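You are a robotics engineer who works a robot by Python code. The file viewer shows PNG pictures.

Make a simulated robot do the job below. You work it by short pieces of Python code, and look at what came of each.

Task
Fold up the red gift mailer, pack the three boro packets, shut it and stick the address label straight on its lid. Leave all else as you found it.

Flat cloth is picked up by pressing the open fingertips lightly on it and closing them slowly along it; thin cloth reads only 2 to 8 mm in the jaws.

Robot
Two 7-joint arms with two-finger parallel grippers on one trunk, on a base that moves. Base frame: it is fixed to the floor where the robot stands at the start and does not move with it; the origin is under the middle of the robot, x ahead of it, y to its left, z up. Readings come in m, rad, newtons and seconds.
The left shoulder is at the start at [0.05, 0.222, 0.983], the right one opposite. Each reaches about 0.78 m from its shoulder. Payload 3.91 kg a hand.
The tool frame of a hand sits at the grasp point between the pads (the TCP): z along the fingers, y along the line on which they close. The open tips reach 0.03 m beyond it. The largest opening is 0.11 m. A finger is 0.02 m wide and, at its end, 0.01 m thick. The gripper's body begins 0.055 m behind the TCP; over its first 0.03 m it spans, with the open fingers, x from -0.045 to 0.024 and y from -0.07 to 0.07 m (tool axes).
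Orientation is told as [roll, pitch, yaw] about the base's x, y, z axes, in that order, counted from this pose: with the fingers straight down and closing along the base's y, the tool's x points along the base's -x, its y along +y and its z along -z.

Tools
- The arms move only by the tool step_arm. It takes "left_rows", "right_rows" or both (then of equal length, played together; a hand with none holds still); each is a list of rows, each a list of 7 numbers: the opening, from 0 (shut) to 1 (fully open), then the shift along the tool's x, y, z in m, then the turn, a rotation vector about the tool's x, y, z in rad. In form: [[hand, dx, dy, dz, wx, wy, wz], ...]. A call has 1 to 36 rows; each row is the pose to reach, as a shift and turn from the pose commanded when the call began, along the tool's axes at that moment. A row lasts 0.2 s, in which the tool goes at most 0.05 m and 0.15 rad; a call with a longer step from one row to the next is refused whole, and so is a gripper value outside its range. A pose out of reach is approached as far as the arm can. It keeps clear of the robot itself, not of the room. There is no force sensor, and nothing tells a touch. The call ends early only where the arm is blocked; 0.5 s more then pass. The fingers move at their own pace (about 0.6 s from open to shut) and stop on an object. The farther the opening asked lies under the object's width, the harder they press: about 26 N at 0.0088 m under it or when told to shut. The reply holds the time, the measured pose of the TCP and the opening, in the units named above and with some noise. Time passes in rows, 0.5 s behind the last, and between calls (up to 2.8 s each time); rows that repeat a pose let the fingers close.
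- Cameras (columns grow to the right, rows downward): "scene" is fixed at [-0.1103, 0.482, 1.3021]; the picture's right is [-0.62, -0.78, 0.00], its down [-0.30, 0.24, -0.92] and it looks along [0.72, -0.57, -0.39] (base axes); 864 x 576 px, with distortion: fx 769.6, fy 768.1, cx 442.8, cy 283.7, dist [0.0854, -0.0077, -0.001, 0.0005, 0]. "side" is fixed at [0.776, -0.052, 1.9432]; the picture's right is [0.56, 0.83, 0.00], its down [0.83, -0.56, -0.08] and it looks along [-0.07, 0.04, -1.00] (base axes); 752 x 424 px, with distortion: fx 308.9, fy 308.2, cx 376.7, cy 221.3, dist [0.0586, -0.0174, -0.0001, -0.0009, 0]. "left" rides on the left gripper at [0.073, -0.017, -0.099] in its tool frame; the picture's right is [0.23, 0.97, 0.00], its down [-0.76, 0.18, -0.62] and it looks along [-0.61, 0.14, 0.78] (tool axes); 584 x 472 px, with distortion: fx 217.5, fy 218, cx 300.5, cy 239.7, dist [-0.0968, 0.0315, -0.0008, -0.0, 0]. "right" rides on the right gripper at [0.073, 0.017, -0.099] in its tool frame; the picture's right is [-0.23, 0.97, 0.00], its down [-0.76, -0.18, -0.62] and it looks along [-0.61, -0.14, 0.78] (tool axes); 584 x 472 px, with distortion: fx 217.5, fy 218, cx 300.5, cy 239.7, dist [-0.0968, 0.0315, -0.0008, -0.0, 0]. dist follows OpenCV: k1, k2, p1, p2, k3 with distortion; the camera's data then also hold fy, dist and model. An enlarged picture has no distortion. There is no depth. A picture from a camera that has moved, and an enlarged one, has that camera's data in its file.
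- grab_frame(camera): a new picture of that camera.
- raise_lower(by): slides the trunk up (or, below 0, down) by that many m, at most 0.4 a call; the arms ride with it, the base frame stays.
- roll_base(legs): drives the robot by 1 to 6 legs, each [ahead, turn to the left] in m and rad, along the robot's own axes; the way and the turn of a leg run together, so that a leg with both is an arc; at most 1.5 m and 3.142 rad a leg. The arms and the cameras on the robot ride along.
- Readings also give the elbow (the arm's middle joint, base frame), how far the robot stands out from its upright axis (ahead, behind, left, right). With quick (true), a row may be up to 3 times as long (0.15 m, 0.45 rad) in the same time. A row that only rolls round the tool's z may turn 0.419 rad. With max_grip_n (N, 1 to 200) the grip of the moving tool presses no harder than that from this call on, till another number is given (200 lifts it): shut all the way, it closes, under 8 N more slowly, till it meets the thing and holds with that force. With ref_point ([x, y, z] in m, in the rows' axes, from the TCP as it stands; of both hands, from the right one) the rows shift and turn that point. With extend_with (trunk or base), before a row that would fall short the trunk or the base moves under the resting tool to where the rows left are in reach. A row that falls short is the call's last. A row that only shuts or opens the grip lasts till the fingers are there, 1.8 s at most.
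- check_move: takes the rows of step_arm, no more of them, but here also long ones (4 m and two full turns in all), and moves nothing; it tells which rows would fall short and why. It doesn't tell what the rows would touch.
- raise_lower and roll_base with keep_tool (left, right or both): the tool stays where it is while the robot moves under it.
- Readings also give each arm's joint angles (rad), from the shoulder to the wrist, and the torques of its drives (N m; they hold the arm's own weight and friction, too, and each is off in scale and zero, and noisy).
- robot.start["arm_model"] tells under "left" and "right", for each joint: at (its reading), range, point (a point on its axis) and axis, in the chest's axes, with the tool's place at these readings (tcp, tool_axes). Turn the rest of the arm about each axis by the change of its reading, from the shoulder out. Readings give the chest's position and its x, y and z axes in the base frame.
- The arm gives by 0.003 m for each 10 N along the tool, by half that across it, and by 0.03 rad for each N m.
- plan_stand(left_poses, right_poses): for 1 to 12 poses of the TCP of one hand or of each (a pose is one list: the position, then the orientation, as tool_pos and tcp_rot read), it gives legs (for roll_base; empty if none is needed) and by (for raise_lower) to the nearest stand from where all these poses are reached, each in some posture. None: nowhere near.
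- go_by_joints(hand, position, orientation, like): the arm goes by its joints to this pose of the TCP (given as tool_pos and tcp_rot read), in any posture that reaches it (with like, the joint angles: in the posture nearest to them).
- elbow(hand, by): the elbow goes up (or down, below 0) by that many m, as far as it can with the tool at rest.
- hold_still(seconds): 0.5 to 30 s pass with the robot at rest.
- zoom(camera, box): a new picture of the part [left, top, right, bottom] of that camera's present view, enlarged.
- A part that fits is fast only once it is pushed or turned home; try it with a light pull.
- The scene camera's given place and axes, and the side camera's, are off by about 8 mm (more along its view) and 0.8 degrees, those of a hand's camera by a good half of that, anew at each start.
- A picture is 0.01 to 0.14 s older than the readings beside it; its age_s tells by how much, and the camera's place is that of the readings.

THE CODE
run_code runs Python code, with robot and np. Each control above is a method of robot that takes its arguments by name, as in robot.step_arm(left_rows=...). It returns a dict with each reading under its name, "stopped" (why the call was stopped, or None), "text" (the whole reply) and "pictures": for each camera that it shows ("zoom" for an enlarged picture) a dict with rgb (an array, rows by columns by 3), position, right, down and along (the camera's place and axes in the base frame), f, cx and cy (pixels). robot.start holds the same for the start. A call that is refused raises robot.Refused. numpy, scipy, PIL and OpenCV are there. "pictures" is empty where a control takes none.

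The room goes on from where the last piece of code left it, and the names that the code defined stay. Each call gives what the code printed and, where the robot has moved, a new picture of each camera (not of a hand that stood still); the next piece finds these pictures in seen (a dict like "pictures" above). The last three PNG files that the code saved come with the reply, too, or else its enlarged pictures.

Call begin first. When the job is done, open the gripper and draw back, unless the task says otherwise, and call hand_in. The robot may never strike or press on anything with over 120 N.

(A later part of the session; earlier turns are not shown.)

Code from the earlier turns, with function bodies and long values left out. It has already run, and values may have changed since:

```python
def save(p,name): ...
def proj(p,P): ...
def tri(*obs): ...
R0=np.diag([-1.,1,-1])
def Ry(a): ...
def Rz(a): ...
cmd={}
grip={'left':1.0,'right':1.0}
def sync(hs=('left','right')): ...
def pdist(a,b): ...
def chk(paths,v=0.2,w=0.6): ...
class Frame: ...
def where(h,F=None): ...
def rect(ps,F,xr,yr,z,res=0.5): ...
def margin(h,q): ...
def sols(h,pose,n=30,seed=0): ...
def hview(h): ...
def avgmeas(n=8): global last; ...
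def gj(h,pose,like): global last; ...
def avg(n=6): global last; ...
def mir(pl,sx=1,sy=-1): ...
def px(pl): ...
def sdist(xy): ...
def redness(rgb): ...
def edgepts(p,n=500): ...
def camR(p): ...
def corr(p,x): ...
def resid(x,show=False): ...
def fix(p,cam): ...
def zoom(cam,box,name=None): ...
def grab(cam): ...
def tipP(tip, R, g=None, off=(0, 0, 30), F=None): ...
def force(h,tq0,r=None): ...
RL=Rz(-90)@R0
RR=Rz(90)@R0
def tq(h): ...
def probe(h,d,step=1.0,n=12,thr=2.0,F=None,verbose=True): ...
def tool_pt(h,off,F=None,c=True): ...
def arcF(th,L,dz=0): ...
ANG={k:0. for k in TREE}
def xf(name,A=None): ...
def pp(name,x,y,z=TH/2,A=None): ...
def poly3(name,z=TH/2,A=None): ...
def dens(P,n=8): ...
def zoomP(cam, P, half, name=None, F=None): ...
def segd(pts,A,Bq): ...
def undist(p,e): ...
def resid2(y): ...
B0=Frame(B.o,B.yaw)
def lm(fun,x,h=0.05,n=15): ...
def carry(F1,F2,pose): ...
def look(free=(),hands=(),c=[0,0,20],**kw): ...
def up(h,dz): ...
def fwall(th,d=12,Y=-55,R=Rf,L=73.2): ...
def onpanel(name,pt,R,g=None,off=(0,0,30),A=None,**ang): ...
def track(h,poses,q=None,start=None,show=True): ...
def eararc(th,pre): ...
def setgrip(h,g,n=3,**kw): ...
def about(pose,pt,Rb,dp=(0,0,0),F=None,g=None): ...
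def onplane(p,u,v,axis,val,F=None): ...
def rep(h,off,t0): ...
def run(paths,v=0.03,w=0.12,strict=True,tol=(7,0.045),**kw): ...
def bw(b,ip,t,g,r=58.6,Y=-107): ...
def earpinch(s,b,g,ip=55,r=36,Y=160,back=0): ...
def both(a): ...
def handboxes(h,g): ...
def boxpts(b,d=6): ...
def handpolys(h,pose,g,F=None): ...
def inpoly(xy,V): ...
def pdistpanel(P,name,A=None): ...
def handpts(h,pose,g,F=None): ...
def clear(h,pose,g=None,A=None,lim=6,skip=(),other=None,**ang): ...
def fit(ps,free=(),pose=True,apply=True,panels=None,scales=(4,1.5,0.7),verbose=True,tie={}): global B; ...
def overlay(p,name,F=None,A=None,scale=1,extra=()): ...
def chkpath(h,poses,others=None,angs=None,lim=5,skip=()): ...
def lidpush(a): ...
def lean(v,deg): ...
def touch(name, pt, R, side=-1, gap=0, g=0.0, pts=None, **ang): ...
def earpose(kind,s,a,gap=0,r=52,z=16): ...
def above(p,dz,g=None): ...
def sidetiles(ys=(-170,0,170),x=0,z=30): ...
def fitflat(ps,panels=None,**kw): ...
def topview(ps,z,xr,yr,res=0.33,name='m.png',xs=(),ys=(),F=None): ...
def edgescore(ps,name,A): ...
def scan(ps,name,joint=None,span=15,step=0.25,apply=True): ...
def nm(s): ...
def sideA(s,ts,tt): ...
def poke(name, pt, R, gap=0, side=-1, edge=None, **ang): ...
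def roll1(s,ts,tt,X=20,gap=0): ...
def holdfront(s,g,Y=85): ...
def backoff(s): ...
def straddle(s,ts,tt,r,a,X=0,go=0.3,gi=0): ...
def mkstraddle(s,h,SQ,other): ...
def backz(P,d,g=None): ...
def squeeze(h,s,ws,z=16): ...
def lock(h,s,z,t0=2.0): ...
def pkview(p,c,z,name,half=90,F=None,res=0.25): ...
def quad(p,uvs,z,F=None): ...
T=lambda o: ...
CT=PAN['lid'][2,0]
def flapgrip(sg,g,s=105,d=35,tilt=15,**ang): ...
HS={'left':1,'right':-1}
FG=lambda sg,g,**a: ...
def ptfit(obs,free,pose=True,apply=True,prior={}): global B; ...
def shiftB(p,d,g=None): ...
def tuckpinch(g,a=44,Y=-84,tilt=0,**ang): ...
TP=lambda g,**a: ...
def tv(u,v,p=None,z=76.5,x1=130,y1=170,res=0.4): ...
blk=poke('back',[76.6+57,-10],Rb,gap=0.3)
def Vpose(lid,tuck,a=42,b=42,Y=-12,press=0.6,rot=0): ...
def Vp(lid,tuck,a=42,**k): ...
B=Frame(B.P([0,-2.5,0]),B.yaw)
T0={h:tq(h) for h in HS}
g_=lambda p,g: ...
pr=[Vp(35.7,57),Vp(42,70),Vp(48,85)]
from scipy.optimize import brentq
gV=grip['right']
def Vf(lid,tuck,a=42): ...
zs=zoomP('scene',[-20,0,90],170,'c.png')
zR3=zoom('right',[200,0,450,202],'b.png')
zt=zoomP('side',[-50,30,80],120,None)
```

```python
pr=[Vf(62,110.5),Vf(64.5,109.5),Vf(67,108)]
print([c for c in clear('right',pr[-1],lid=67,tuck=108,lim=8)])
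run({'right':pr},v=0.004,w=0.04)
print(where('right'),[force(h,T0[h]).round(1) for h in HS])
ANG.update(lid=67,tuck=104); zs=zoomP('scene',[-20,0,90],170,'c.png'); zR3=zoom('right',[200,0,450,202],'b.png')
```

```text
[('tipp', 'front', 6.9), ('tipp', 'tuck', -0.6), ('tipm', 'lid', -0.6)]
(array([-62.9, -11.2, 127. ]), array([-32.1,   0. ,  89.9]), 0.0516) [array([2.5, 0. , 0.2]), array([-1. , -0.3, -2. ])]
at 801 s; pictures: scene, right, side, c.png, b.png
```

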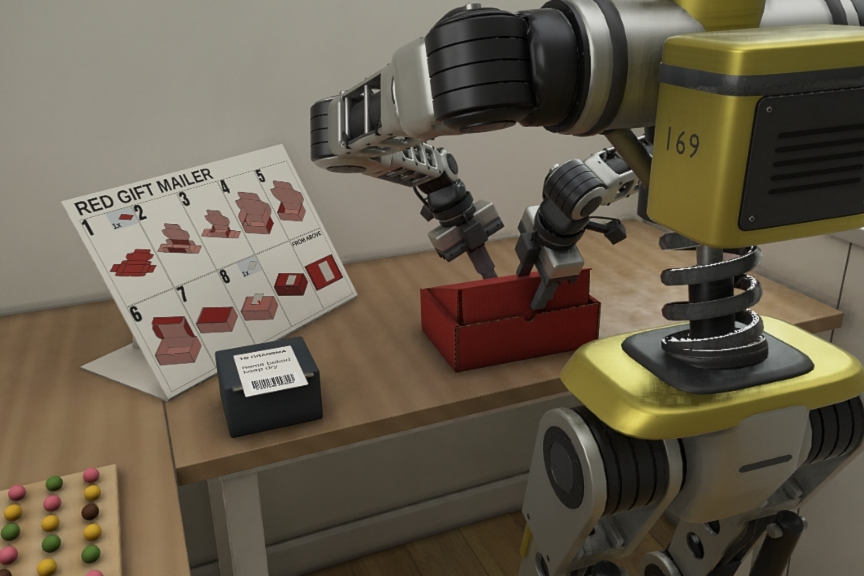

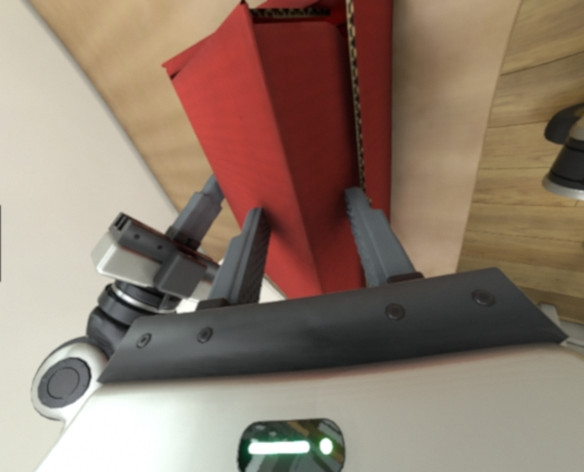

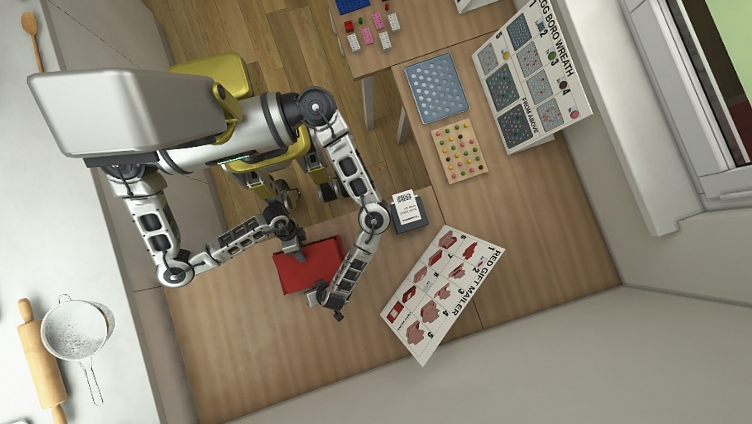

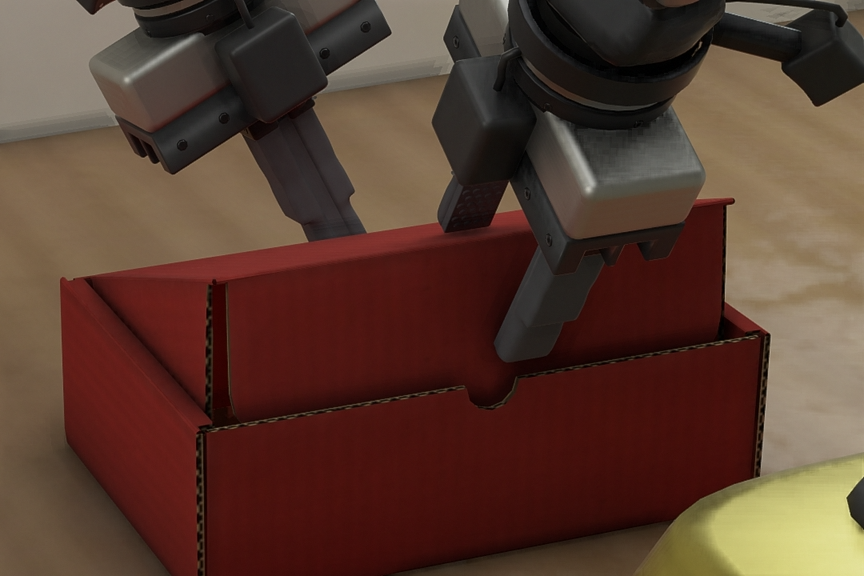

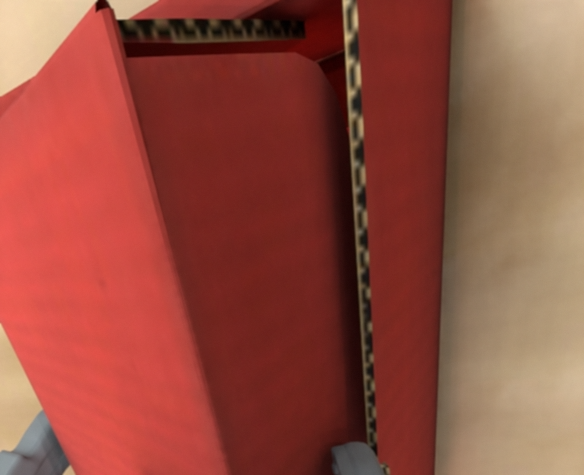

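```python
bV=brentq(lambda b:Vpose(67,108,b=b)[2]-gV,30,70); print(bV)
def lidpress(lid,g,tilt=0,b=None,Y=-12,press=0.6):
    P1=pp('lid',CT-(bV if b is None else b),Y,press,{**ANG,'lid':lid})
    return tipP(P1,Ry(-tilt)@RR,g,off=(0,-55*g,30))
print(pdist(lidpress(67,gV,32.5),cmd['right']))
pr=[lidpress(67,gV,24),lidpress(67.3,gV,16),lidpress(67.6,gV,8),lidpress(68,gV,0)]
for p_ in pr: print(clear('right',p_,lid=67,tuck=102,other=blk))
run({'right':pr},v=0.01,w=0.07)
pr=[lidpress(68,g) for g in (0.52,0.58,0.64,0.70,0.70)]
run({'right':pr},v=0.01)
run({'right':[lidpress(l,0.70) for l in (71,74,77,79)]},v=0.005)
print(where('right'),[force(h,T0[h]).round(1) for h in HS])
ANG.update(lid=79,tuck=97); zs=zoomP('scene',[-20,0,80],170,'c.png')
```

```text
42.98122326043562
(np.float64(0.00034399767133185574), np.float64(0.008718827883063664))
[('tipp', 'tuck', -0.7), ('tipm', 'lid', -0.6)]
[('tipp', 'tuck', 2.9), ('tipm', 'lid', -1.2)]
[('tipp', 'tuck', 5.6), ('tipm', 'lid', -1.1)]
[('tipm', 'lid', -1.2)]
(array([-69.1, -12. , 124.2]), array([ 0.1,  0. , 90.2]), 0.0767) [array([0. , 0.1, 0. ]), array([0.3, 1.3, 4. ])]
at 805 s; pictures: scene, right, side, c.png
```

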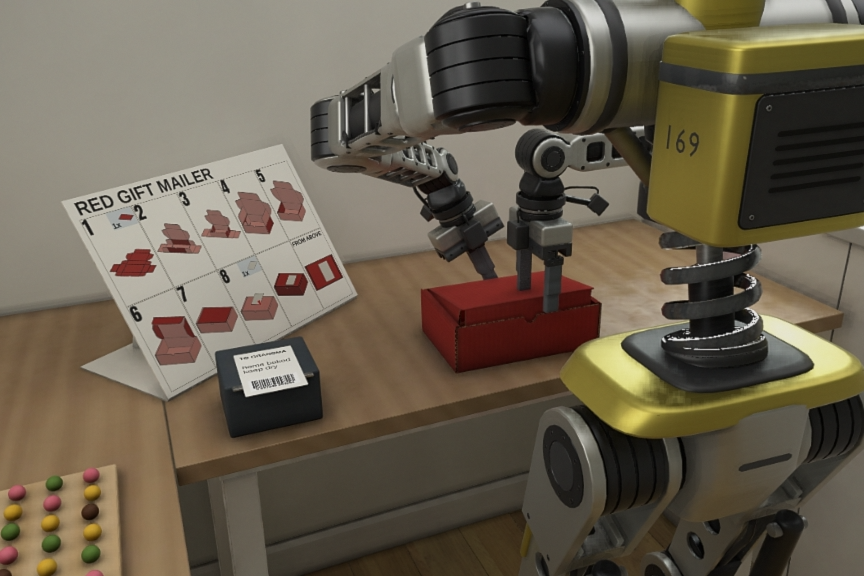

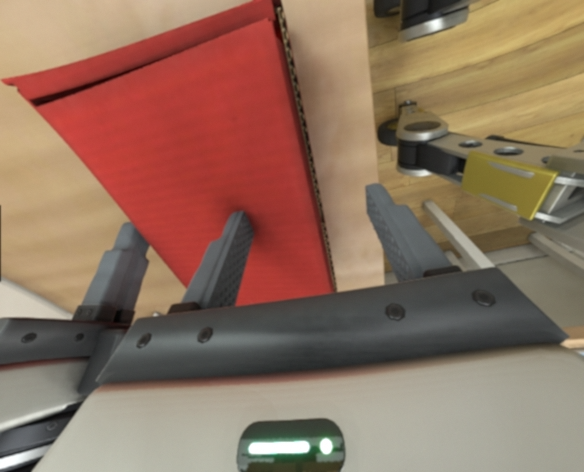

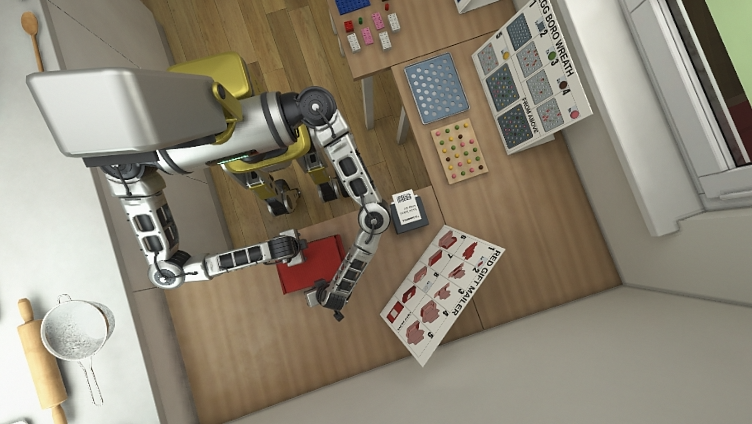

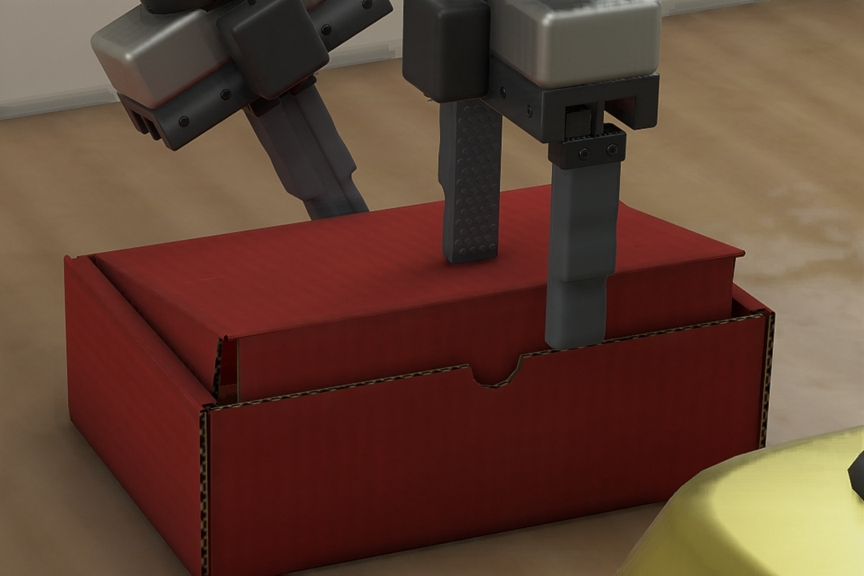

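```python
run({'left':[shiftB(blk,[12,0,10])]},v=0.01)
for l in (81,83,85,86.5,87.5,88.3,89):
    run({'right':[lidpress(l,0.70)]},v=0.003); f=force('right',T0['right']); print(l,where('right')[0],f.round(1))
    if f[2]>12: break
ANG.update(lid=l,tuck=90); zs=zoomP('scene',[-20,0,70],170,'c.png'); save(grab('left'),'a.png')
```

```text
81 [-68.5 -11.7 121.3] [ 0.7 -0.1  3.6]
83 [-69.4 -12.4 116.9] [-0.2 -0.3  3.5]
85 [-70.6 -12.  111.9] [-0.6 -0.   4. ]
86.5 [-69.5 -12.8 110.2] [-0.5 -0.4  3.7]
87.5 [-68.5 -11.9 108.3] [-0.   0.   2.9]
88.3 [-69.  -12.5 106.6] [-0.  -0.1  3.4]
89 [-69.  -12.5 106.4] [ 0.1 -0.1  3.5]
at 810 s; pictures: scene, right, left, side, c.png, a.png
```

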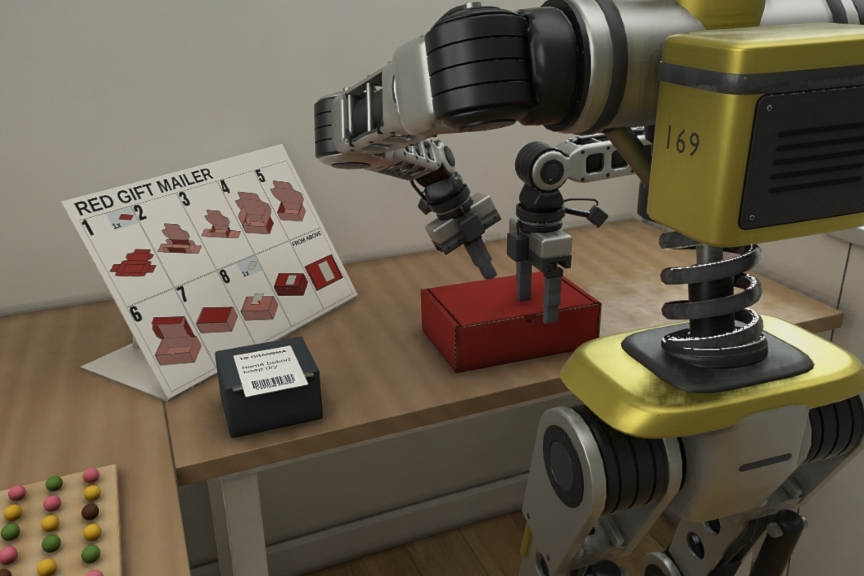

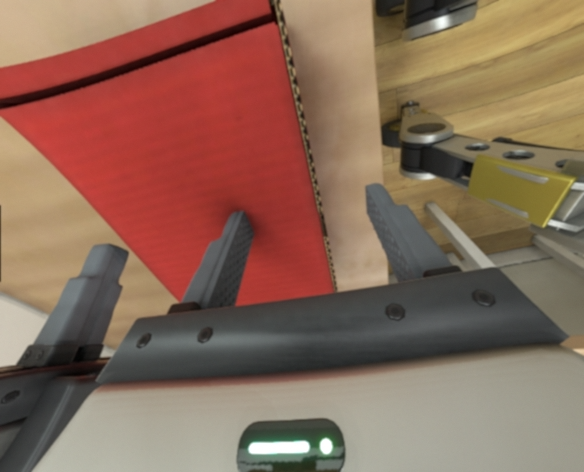

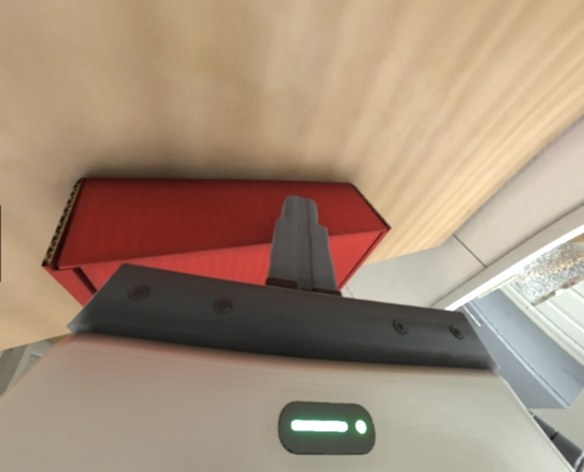

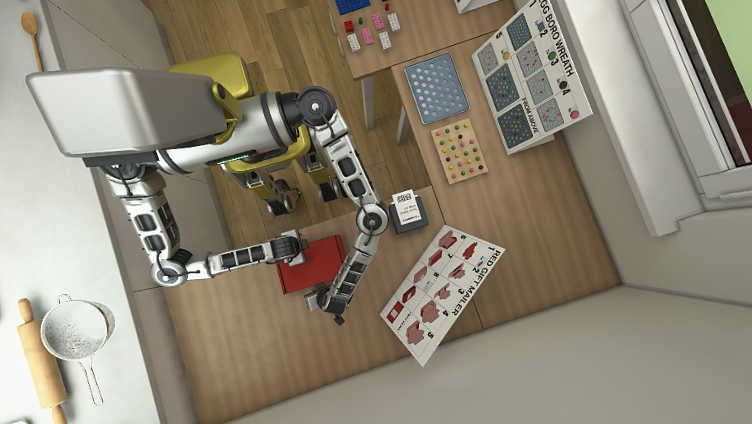

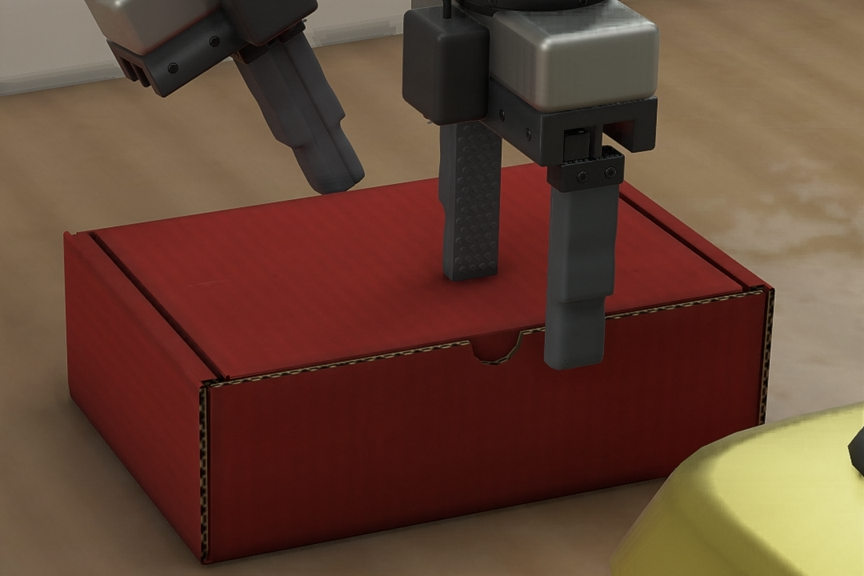

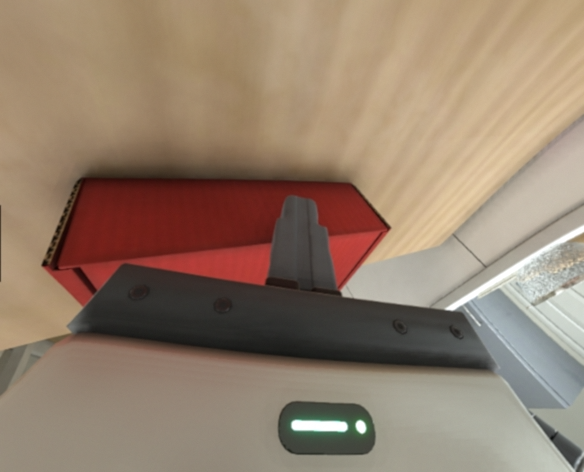

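```python
for l in (89.6,90.2,90.8,91.4):
    run({'right':[lidpress(l,0.70)]},v=0.003); f=force('right',T0['right']); print(l,where('right')[0],f.round(1))
    if f[2]>6.5: break
zoomP('scene',[-20,0,70],170,'a.png')
last=robot.hold_still(seconds=3)
run({'right':[up('right',4)]},v=0.002); run({'right':[up('right',30)]},v=0.008)
zoomP('scene',[-20,0,70],170,'b.png')
last=robot.hold_still(seconds=10)
zs=zoomP('scene',[-20,0,70],170,'c.png')
```

```text
89.6 [-69.9 -12.4 105.1] [ 0.3 -0.1  3.6]
90.2 [-70.2 -12.  104.3] [ 1.1 -0.8  2. ]
90.8 [-70.3 -11.8 104.2] [ 1.4 -0.7  1.8]
91.4 [-69.9  -9.9 102.4] [ 1.3 -1.2  4.6]
at 827 s; pictures: scene, right, side, a.png, b.png, c.png
```

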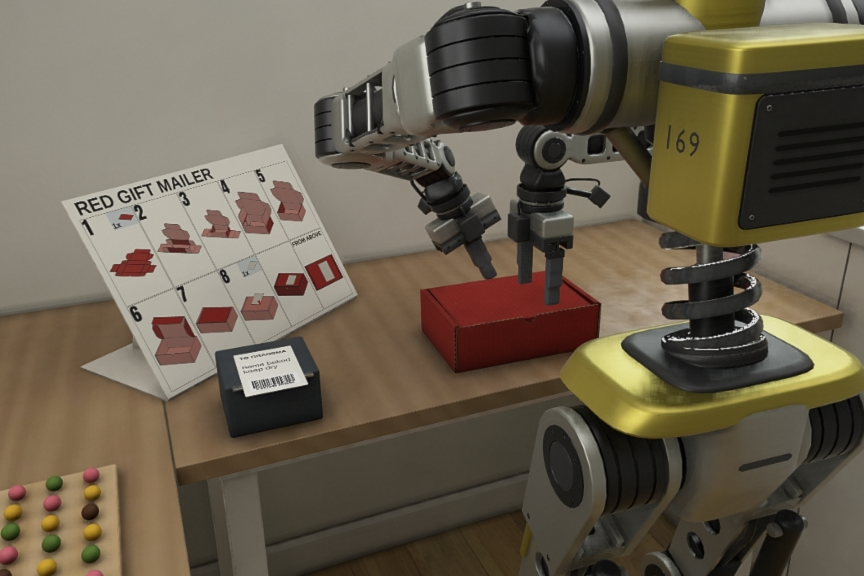

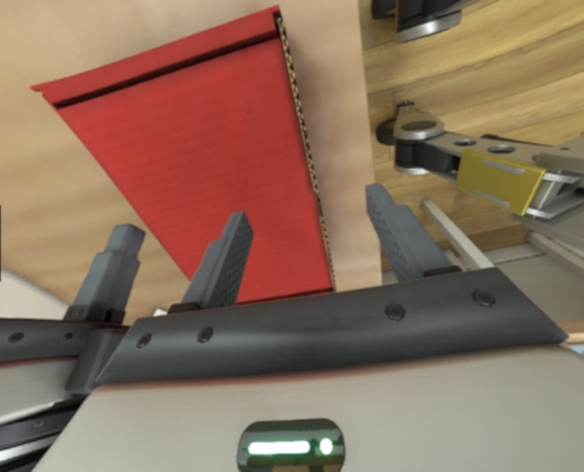

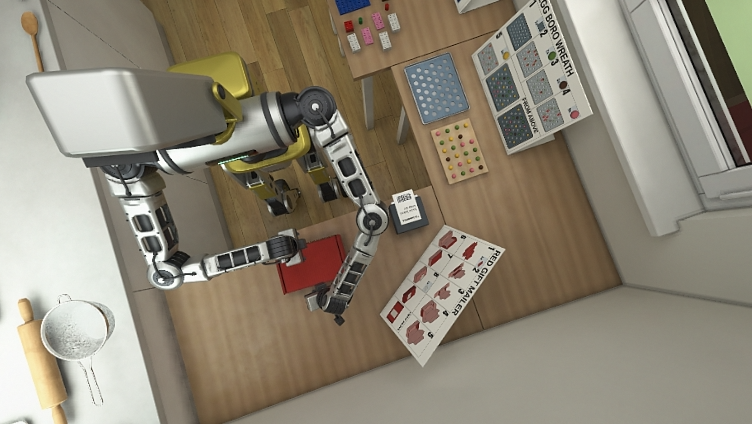

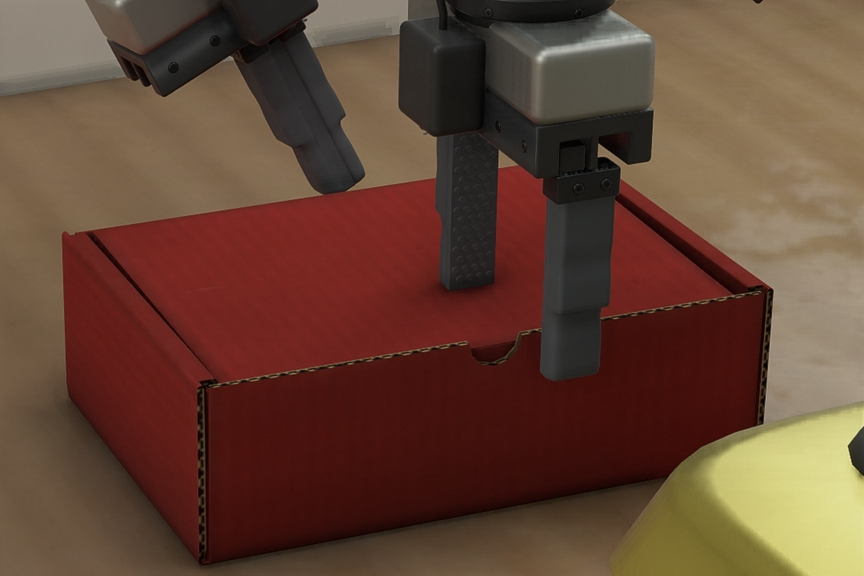

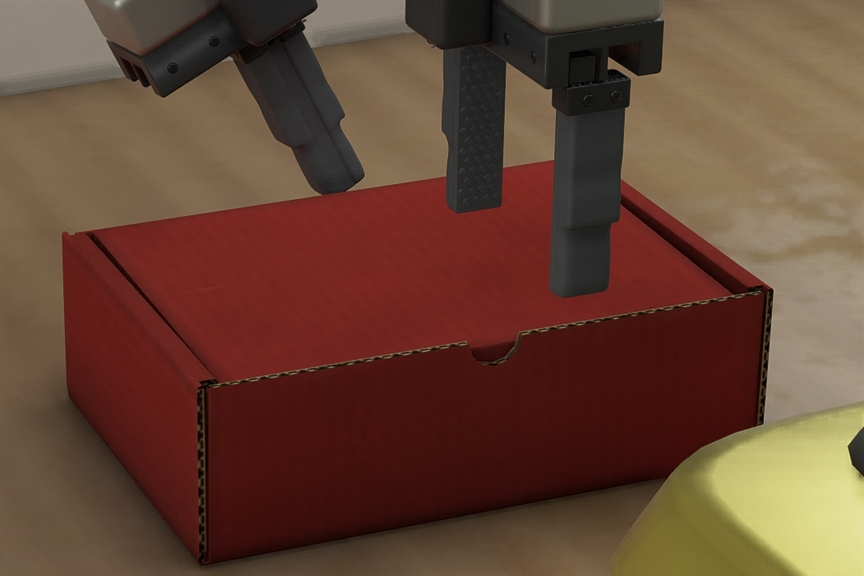

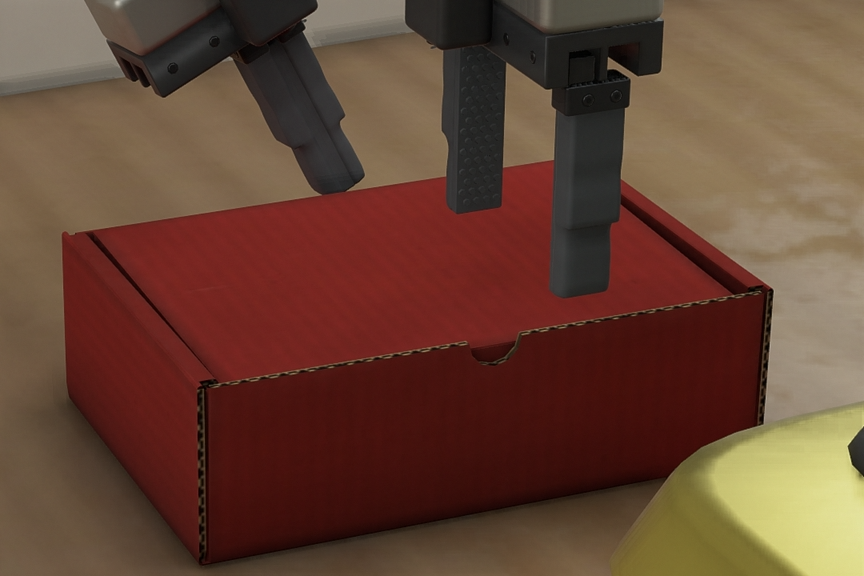

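```python
ANG.update(lid=90.4,tuck=88,flapL=88,flapR=88)
pr=[B.pose([-60,-12,190],RR,0.7),B.pose([0,-200,200],Rz(20)@R0,0.0)]
pl=[shiftB(blk,[10,30,110]),B.pose([60,170,210],Rz(-110)@R0,0.0),B0.pose([-60,330,210],Rz(-30)@R0,0.5),B0.pose([-80,407,170],R0,1.0)]
chkpath('left',pl); chkpath('right',pr); print(chk({'right':pr})); print(chk({'left':pl[:3]})); track('left',pl)
run({'right':pr},v=0.04); run({'left':pl[:2]},v=0.035); t=chk({'left':pl[2:]}); print(t); assert t.startswith('every'); run({'left':pl[2:]},v=0.035)
vl1=zoomP('left',[-125,407,70],130,'a.png',F=B0); vs1=zoomP('scene',[-115,407,60],110,'b.png',F=B0)
topview(vl1,70,(-210,-20),(320,500),res=0.25,name='c.png',F=B0);
```

```text
every row is in reach
every row is in reach
True [ 1.41  0.43 -1.67  1.26  1.91 -1.16 -2.41] m 0.6 elbow [-80. 308. 424.]
True [ 1.69  0.71 -1.96  1.68  1.63 -1.25 -0.98] m 0.61 elbow [-117.  380.  489.]
True [ 1.79  1.3  -2.06  2.02  1.5  -1.29  0.2 ] m 0.49 elbow [-258.  482.  481.]
True [ 1.73  1.46 -2.11  1.91  1.45 -1.2   0.47] m 0.45 elbow [-305.  494.  466.]
every row is in reach
at 837 s; pictures: scene, right, left, side, a.png, b.png, c.png
```

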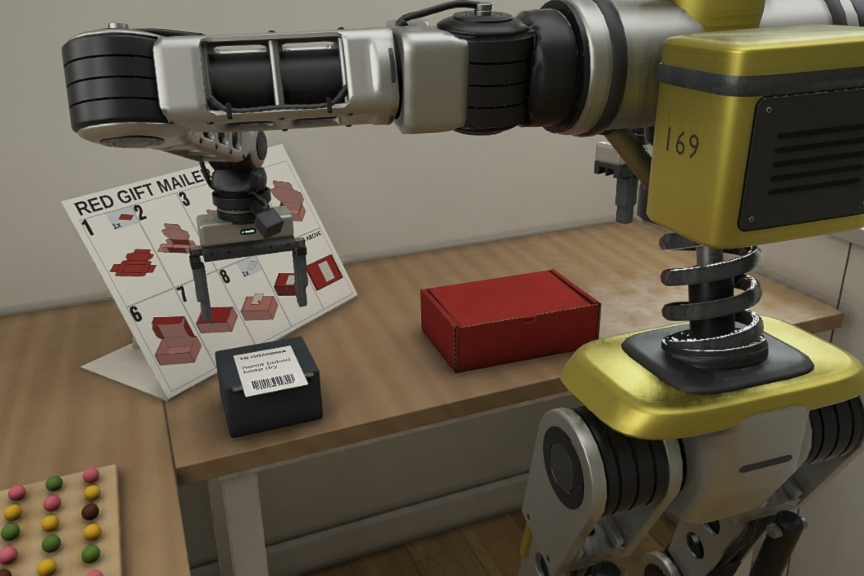

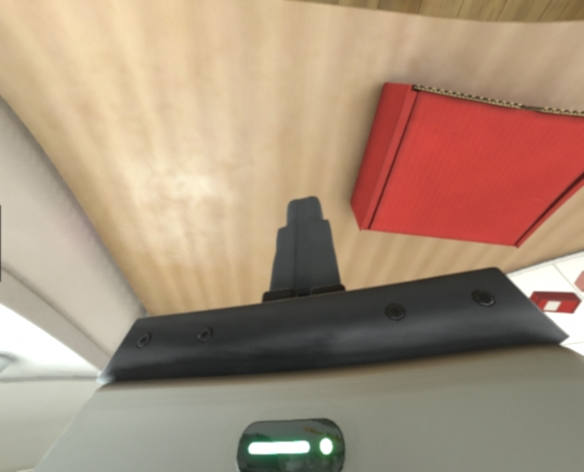

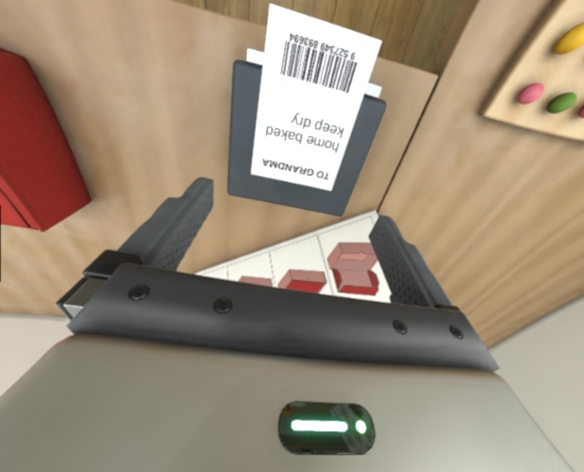

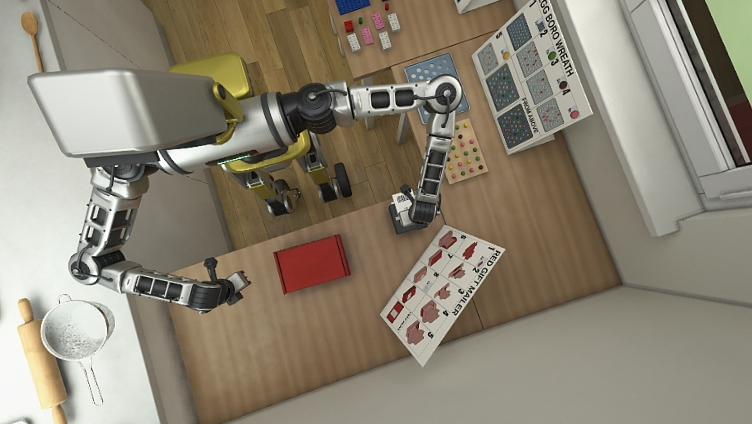

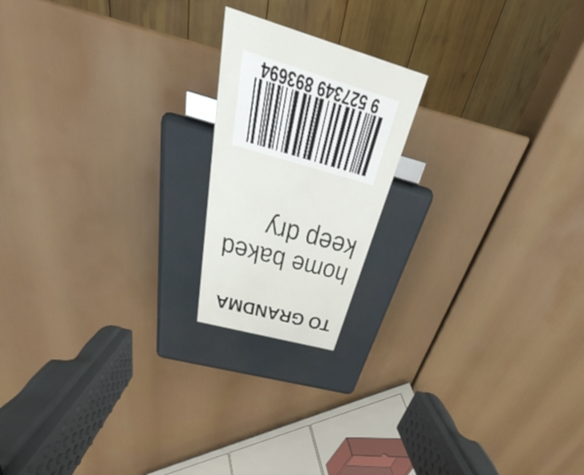

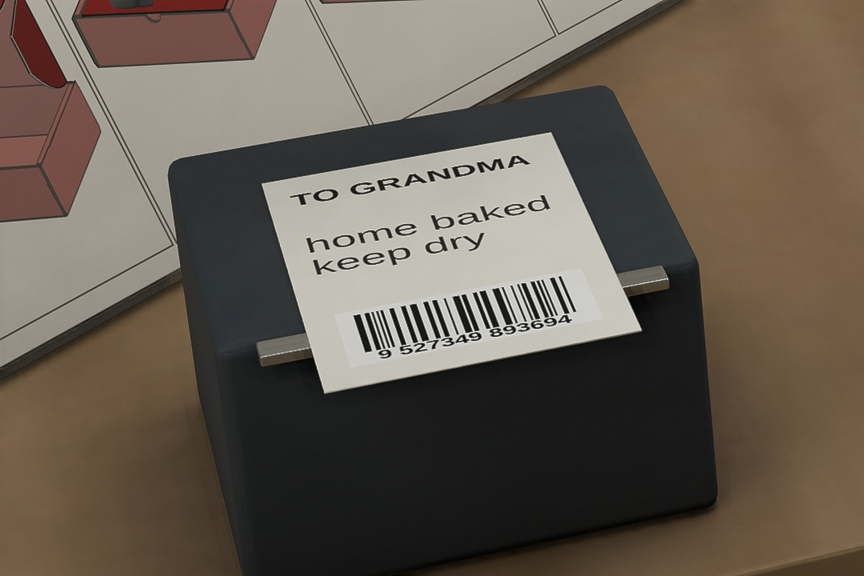

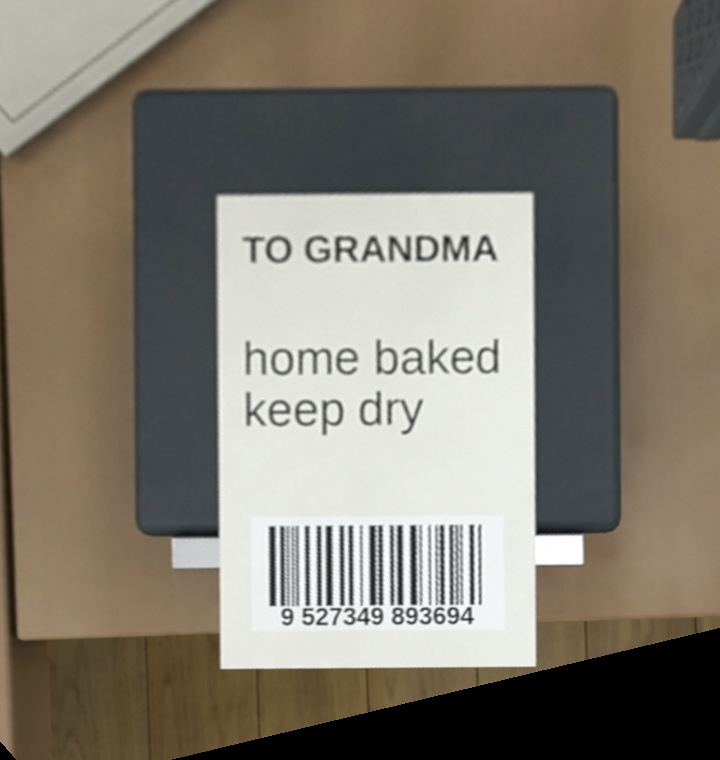

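```python
cs=[(262,183),(551,133),(642,331),(325,392)]; cl_=[(334,350),(197,321),(226,7),(428,76)]
LAB=[]
for a,b in zip(cs,cl_):
    P,e=tri((vs1,*a),(vl1,*b)); LAB.append(B0.inv(P)); print(B0.inv(P).round(1),np.round(e,4))
LAB=np.array(LAB); print(np.linalg.norm(LAB-np.roll(LAB,1,0),axis=1).round(1))
RH=np.c_[[0,-1,0],[0,0,-1],[1,0,0]].astype(float)   # fingers along +X, closing vertically, camera to the right
RH2=np.c_[[0,1,0],[0,0,1],[1,0,0]].astype(float)
print(np.linalg.det(RH),np.linalg.det(RH2))
for back,dz in ((200,100),(250,100),(250,150),(200,200)):
  for nm_,R_ in (('camR',RH),('camL',RH2)):
    sh=lambda p:(p[0]+B0.R@np.array([back/1000,0,dz/1000]),p[1])
    out=[]
    for tip in ([-205,406,70],[-167,406,70],[-65,15,85]):
        S=sols('left',sh(tipP(tip,R_,F=B0)),n=12)
        S=[q for q in S if q[5]<0] 
        out.append((round(float(margin('left',S[0]).min()),2),S[0].round(1).tolist()) if S else None)
    print(back,dz,nm_,out)
```

```text
[-72.6 443.5  77.5] [0.0009 0.0009]
[-70.9 367.4  76.1] [0.0005 0.0005]
[-185.3  366.7   76.5] [0.0007 0.0007]
[-185.9  442.4   77.1] [0.0008 0.0008]
[113.3  76.1 114.4  75.7]
1.0 1.0
200 100 camR [None, None, None]
200 100 camL [None, (0.74, [-0.3, 1.2, -0.5, 1.8, -1.5, -0.8, 1.0]), (0.62, [0.5, 0.2, -1.2, 1.5, -1.0, -1.1, 0.0])]
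250 100 camR [(0.77, [0.1, 1.3, -1.0, 1.7, -1.4, -0.9, -2.1]), (0.09, [1.4, 0.0, 2.5, 1.6, 0.1, -1.8, -0.9]), None]
250 100 camL [(0.71, [0.8, 1.3, -1.9, 1.7, -1.3, -1.1, 1.1]), None, (0.49, [0.5, 0.1, -0.9, 1.3, -1.2, -0.9, 0.0])]
250 150 camR [None, (0.71, [-0.3, 0.6, 0.2, 1.8, 0.6, -0.0, 1.6]), None]
250 150 camL [(0.61, [-0.5, 0.7, 0.2, 1.9, -1.8, -0.1, 0.9]), None, (0.6, [0.7, 0.2, -1.1, 1.5, -0.9, -1.0, -0.1])]
200 200 camR [(0.36, [-0.7, 0.6, 0.5, 2.2, -0.1, -0.0, 2.4]), (0.45, [-0.5, 0.7, 0.4, 2.1, 0.1, -0.1, 2.2]), None]
200 200 camL [(0.36, [-0.7, 0.7, 0.5, 2.2, -0.4, -0.0, -0.4]), (0.45, [0.8, 1.6, -1.6, 2.1, -1.2, -0.9, 1.0]), (0.38, [0.3, -0.0, -0.7, 1.8, -1.0, -0.8, -0.6])]
at 837 s; pictures: none, as the robot has not moved
```

```python
run({'left':[B0.pose([-60,400,230],RL,0.3)],'right':[B.pose([30,-10,230],R0,1.0)]},v=0.04)
vb=grab('right'); topview(vb,74,(-110,110),(-140,140),res=0.33,name='a.png',xs=(-77.55,77.55),ys=(-119.4,119.4));
run({'right':[B.pose([60,-200,250],R0,0.0)]},v=0.04)
last=robot.roll_base(legs=[[-0.2,0.0]]); print(last['stopped'])
last=robot.raise_lower(by=-0.1); print(last['stopped'],B0.inv(last['chest position'])); sync(['left','right'])
print(where('left',B0),where('right',B0))
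pl=[tipP([-230,405,100],Ry(-30)@RL,0.3,F=B0),tipP([-215,405,90],Ry(-60)@RL,0.3,F=B0),tipP([-210,405,77],RH2,0.3,F=B0),tipP([-167,405,77],RH2,0.3,F=B0)]
print(chk({'left':pl})); q,ok=track('left',pl)
pl2=[tipP([-167,405,130],RH2,F=B0),tipP([-140,220,130],RH2,F=B0),tipP([-65,15,130],RH2,F=B0),tipP([-65,15,88],Ry(8)@RH2,F=B0)]
track('left',pl2,q=q,start=pl[-1]); print(chk({'left':pl+pl2}))
```

```text
None
None [-630.6159   -2.7285  367.0622]
(array([-258.5,  399.8,  130.1]), array([ -0.1,  -0.1, -89.7]), 0.0328) (array([-167.7, -183. ,  152.1]), array([-0.1, -0.2, -0.6]), 0.0)
every row is in reach
True [ 1.86  1.72 -2.12  2.16  1.1  -0.92 -0.97] m 0.36 elbow [-577.  497.  349.]
True [ 1.95  1.89 -2.54  2.19 -0.09 -0.43 -0.18] m 0.03 elbow [-625.  486.  321.]
True [ 1.33  1.37 -2.53  1.89 -1.25 -1.3   1.12] m 0.03 elbow [-490.  489.  334.]
True [ 1.35  1.28 -2.49  1.81 -1.17 -1.25  1.14] m 0.08 elbow [-464.  482.  331.]
True [ 1.55  1.48 -2.49  1.97 -1.19 -1.04  1.03] m 0.08 elbow [-516.  495.  350.]
True [ 1.37  0.89 -2.32  2.11 -0.72 -1.53  0.65] m 0.24 elbow [-363.  423.  315.]
True [ 1.26  0.23 -2.03  1.64 -0.37 -1.58  0.48] m 0.43 elbow [-277.  251.  269.]
True [ 1.22  0.23 -2.01  1.6  -0.28 -1.49  0.48] m 0.51 elbow [-281.  250.  259.]
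every row is in reach
at 845 s; pictures: scene, right, left, side, a.png
```

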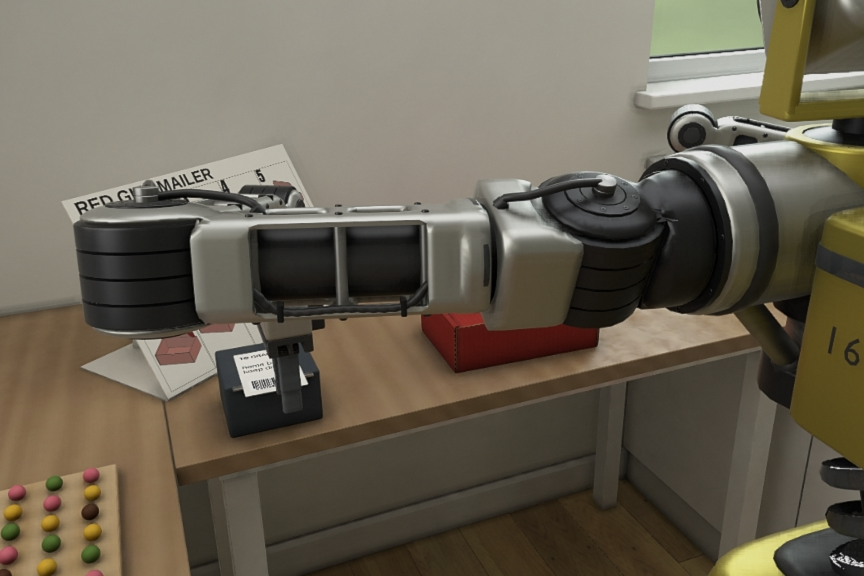

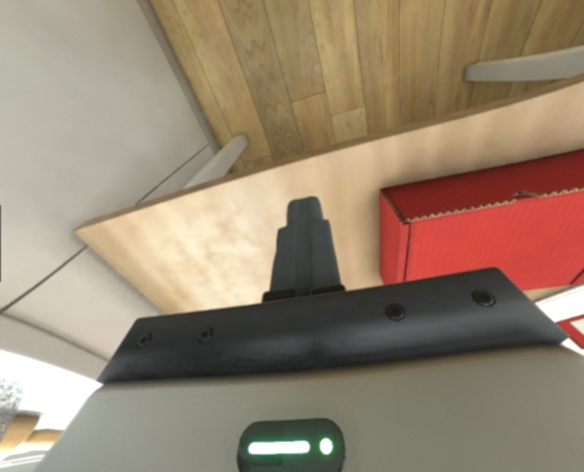

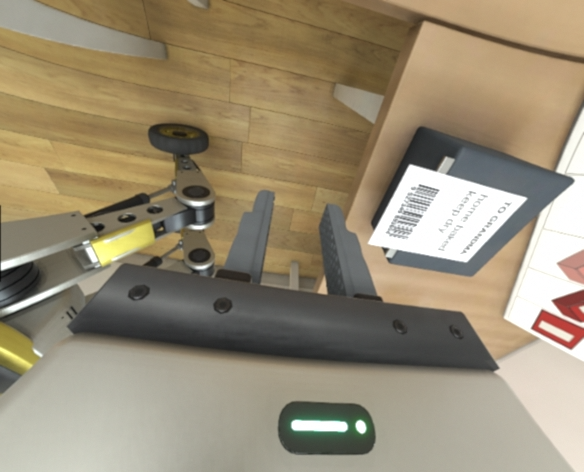

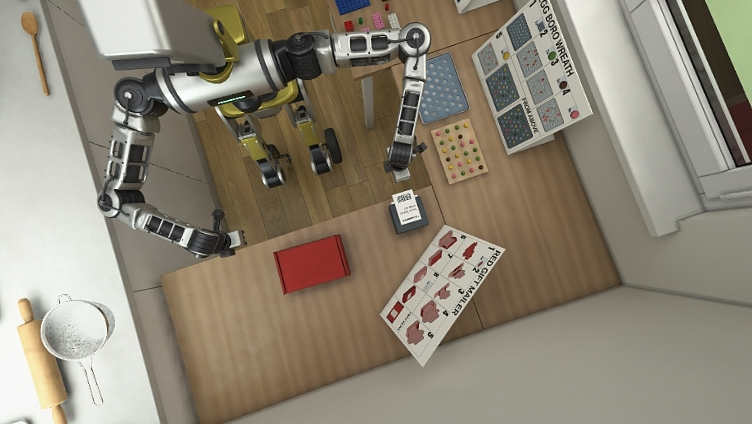

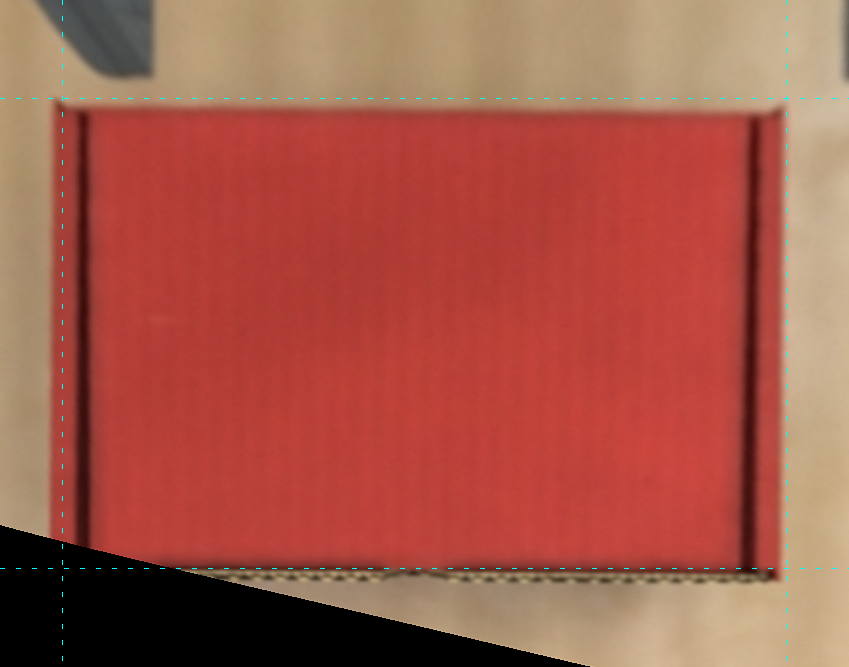

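```python
run({'left':pl[:3]},v=0.03,w=0.11); print(where('left',B0)[0],last['left_joint angles'],B0.inv(last['left_elbow']))
vl2=zoom('left',[190,100,430,294],'a.png'); vs2=zoomP('scene',[-160,407,70],110,'b.png',F=B0)
for P in LAB: print(proj(vl2,B0.P(P))[0].round(0))
```

```text
[-241.   405.8   78. ] [1.374, 1.377, -2.576, 1.899, -1.26, -1.299, 1.126] [-514.5512  507.2435  334.1622]
[278.  53.]
[242. 203.]
[233. 327.]
[285. 124.]
at 850 s; pictures: scene, left, side, a.png, b.png
```

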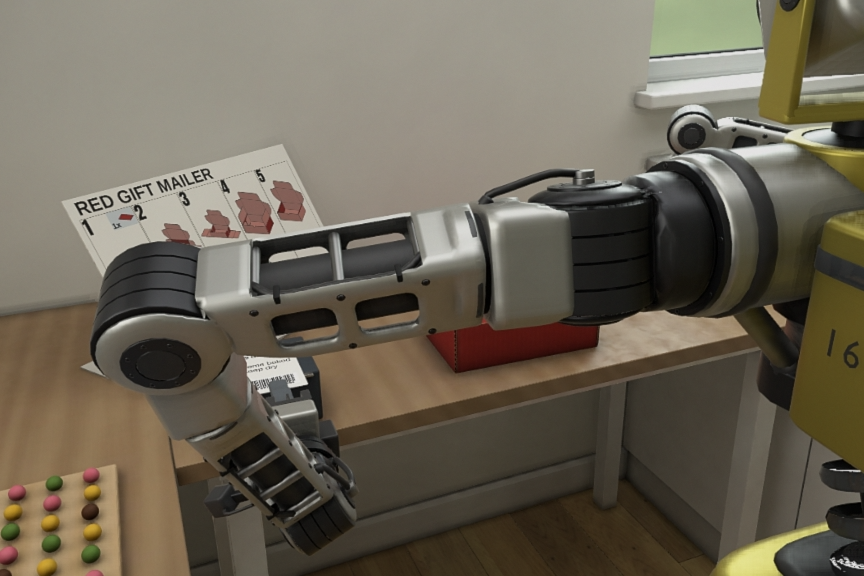

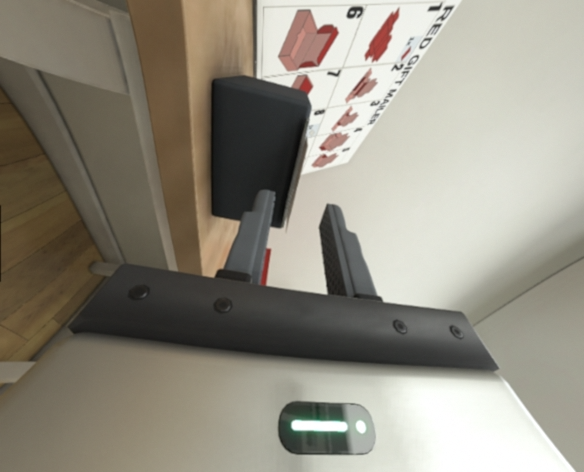

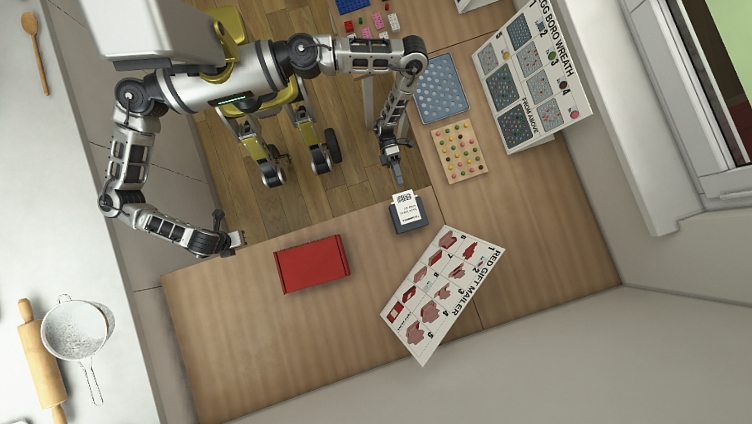

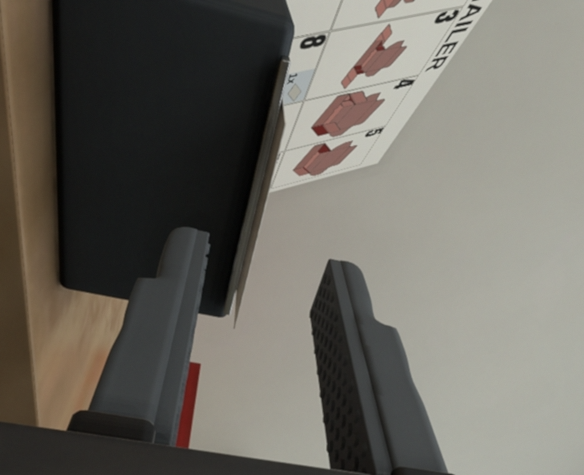

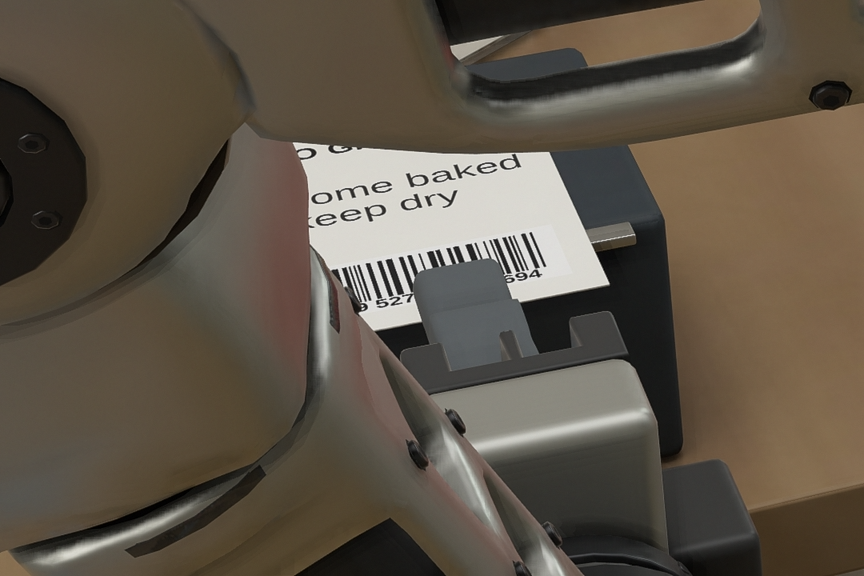

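```python
pg=tipP([-168,404.8,76.8],Rz(0.3)@RH2,0.3,F=B0)
run({'left':[pg]},v=0.01); print(where('left',B0)[0])
zoom('left',[190,100,430,294],'a.png')
run({'left':[g_(pg,g) for g in (0.2,0.12,0.06,0.0,0.0,0.0)]}); print(where('left',B0))
T0={h:tq(h) for h in HS}
for i in range(3):
    run({'left':[up('left',2)]},v=0.002); print(where('left',B0)[0],force('left',T0['left']).round(1))
zoom('left',[190,100,430,294],'b.png'); zoomP('side',[-130,405,77],110,'c.png',F=B0)
```

```text
[-197.6  406.1   75.4]
(array([-197.7,  406. ,   75.5]), array([ 90. ,  -0.1, -89.7]), 0.0)
[-197.6  404.9   78.7] [-0.5  0.4  0.2]
[-198.5  406.    79.8] [0.2 0.4 0.2]
[-197.6  405.5   82.5] [-0.8  0.1  0.3]
at 855 s; pictures: scene, left, side, a.png, b.png, c.png
```

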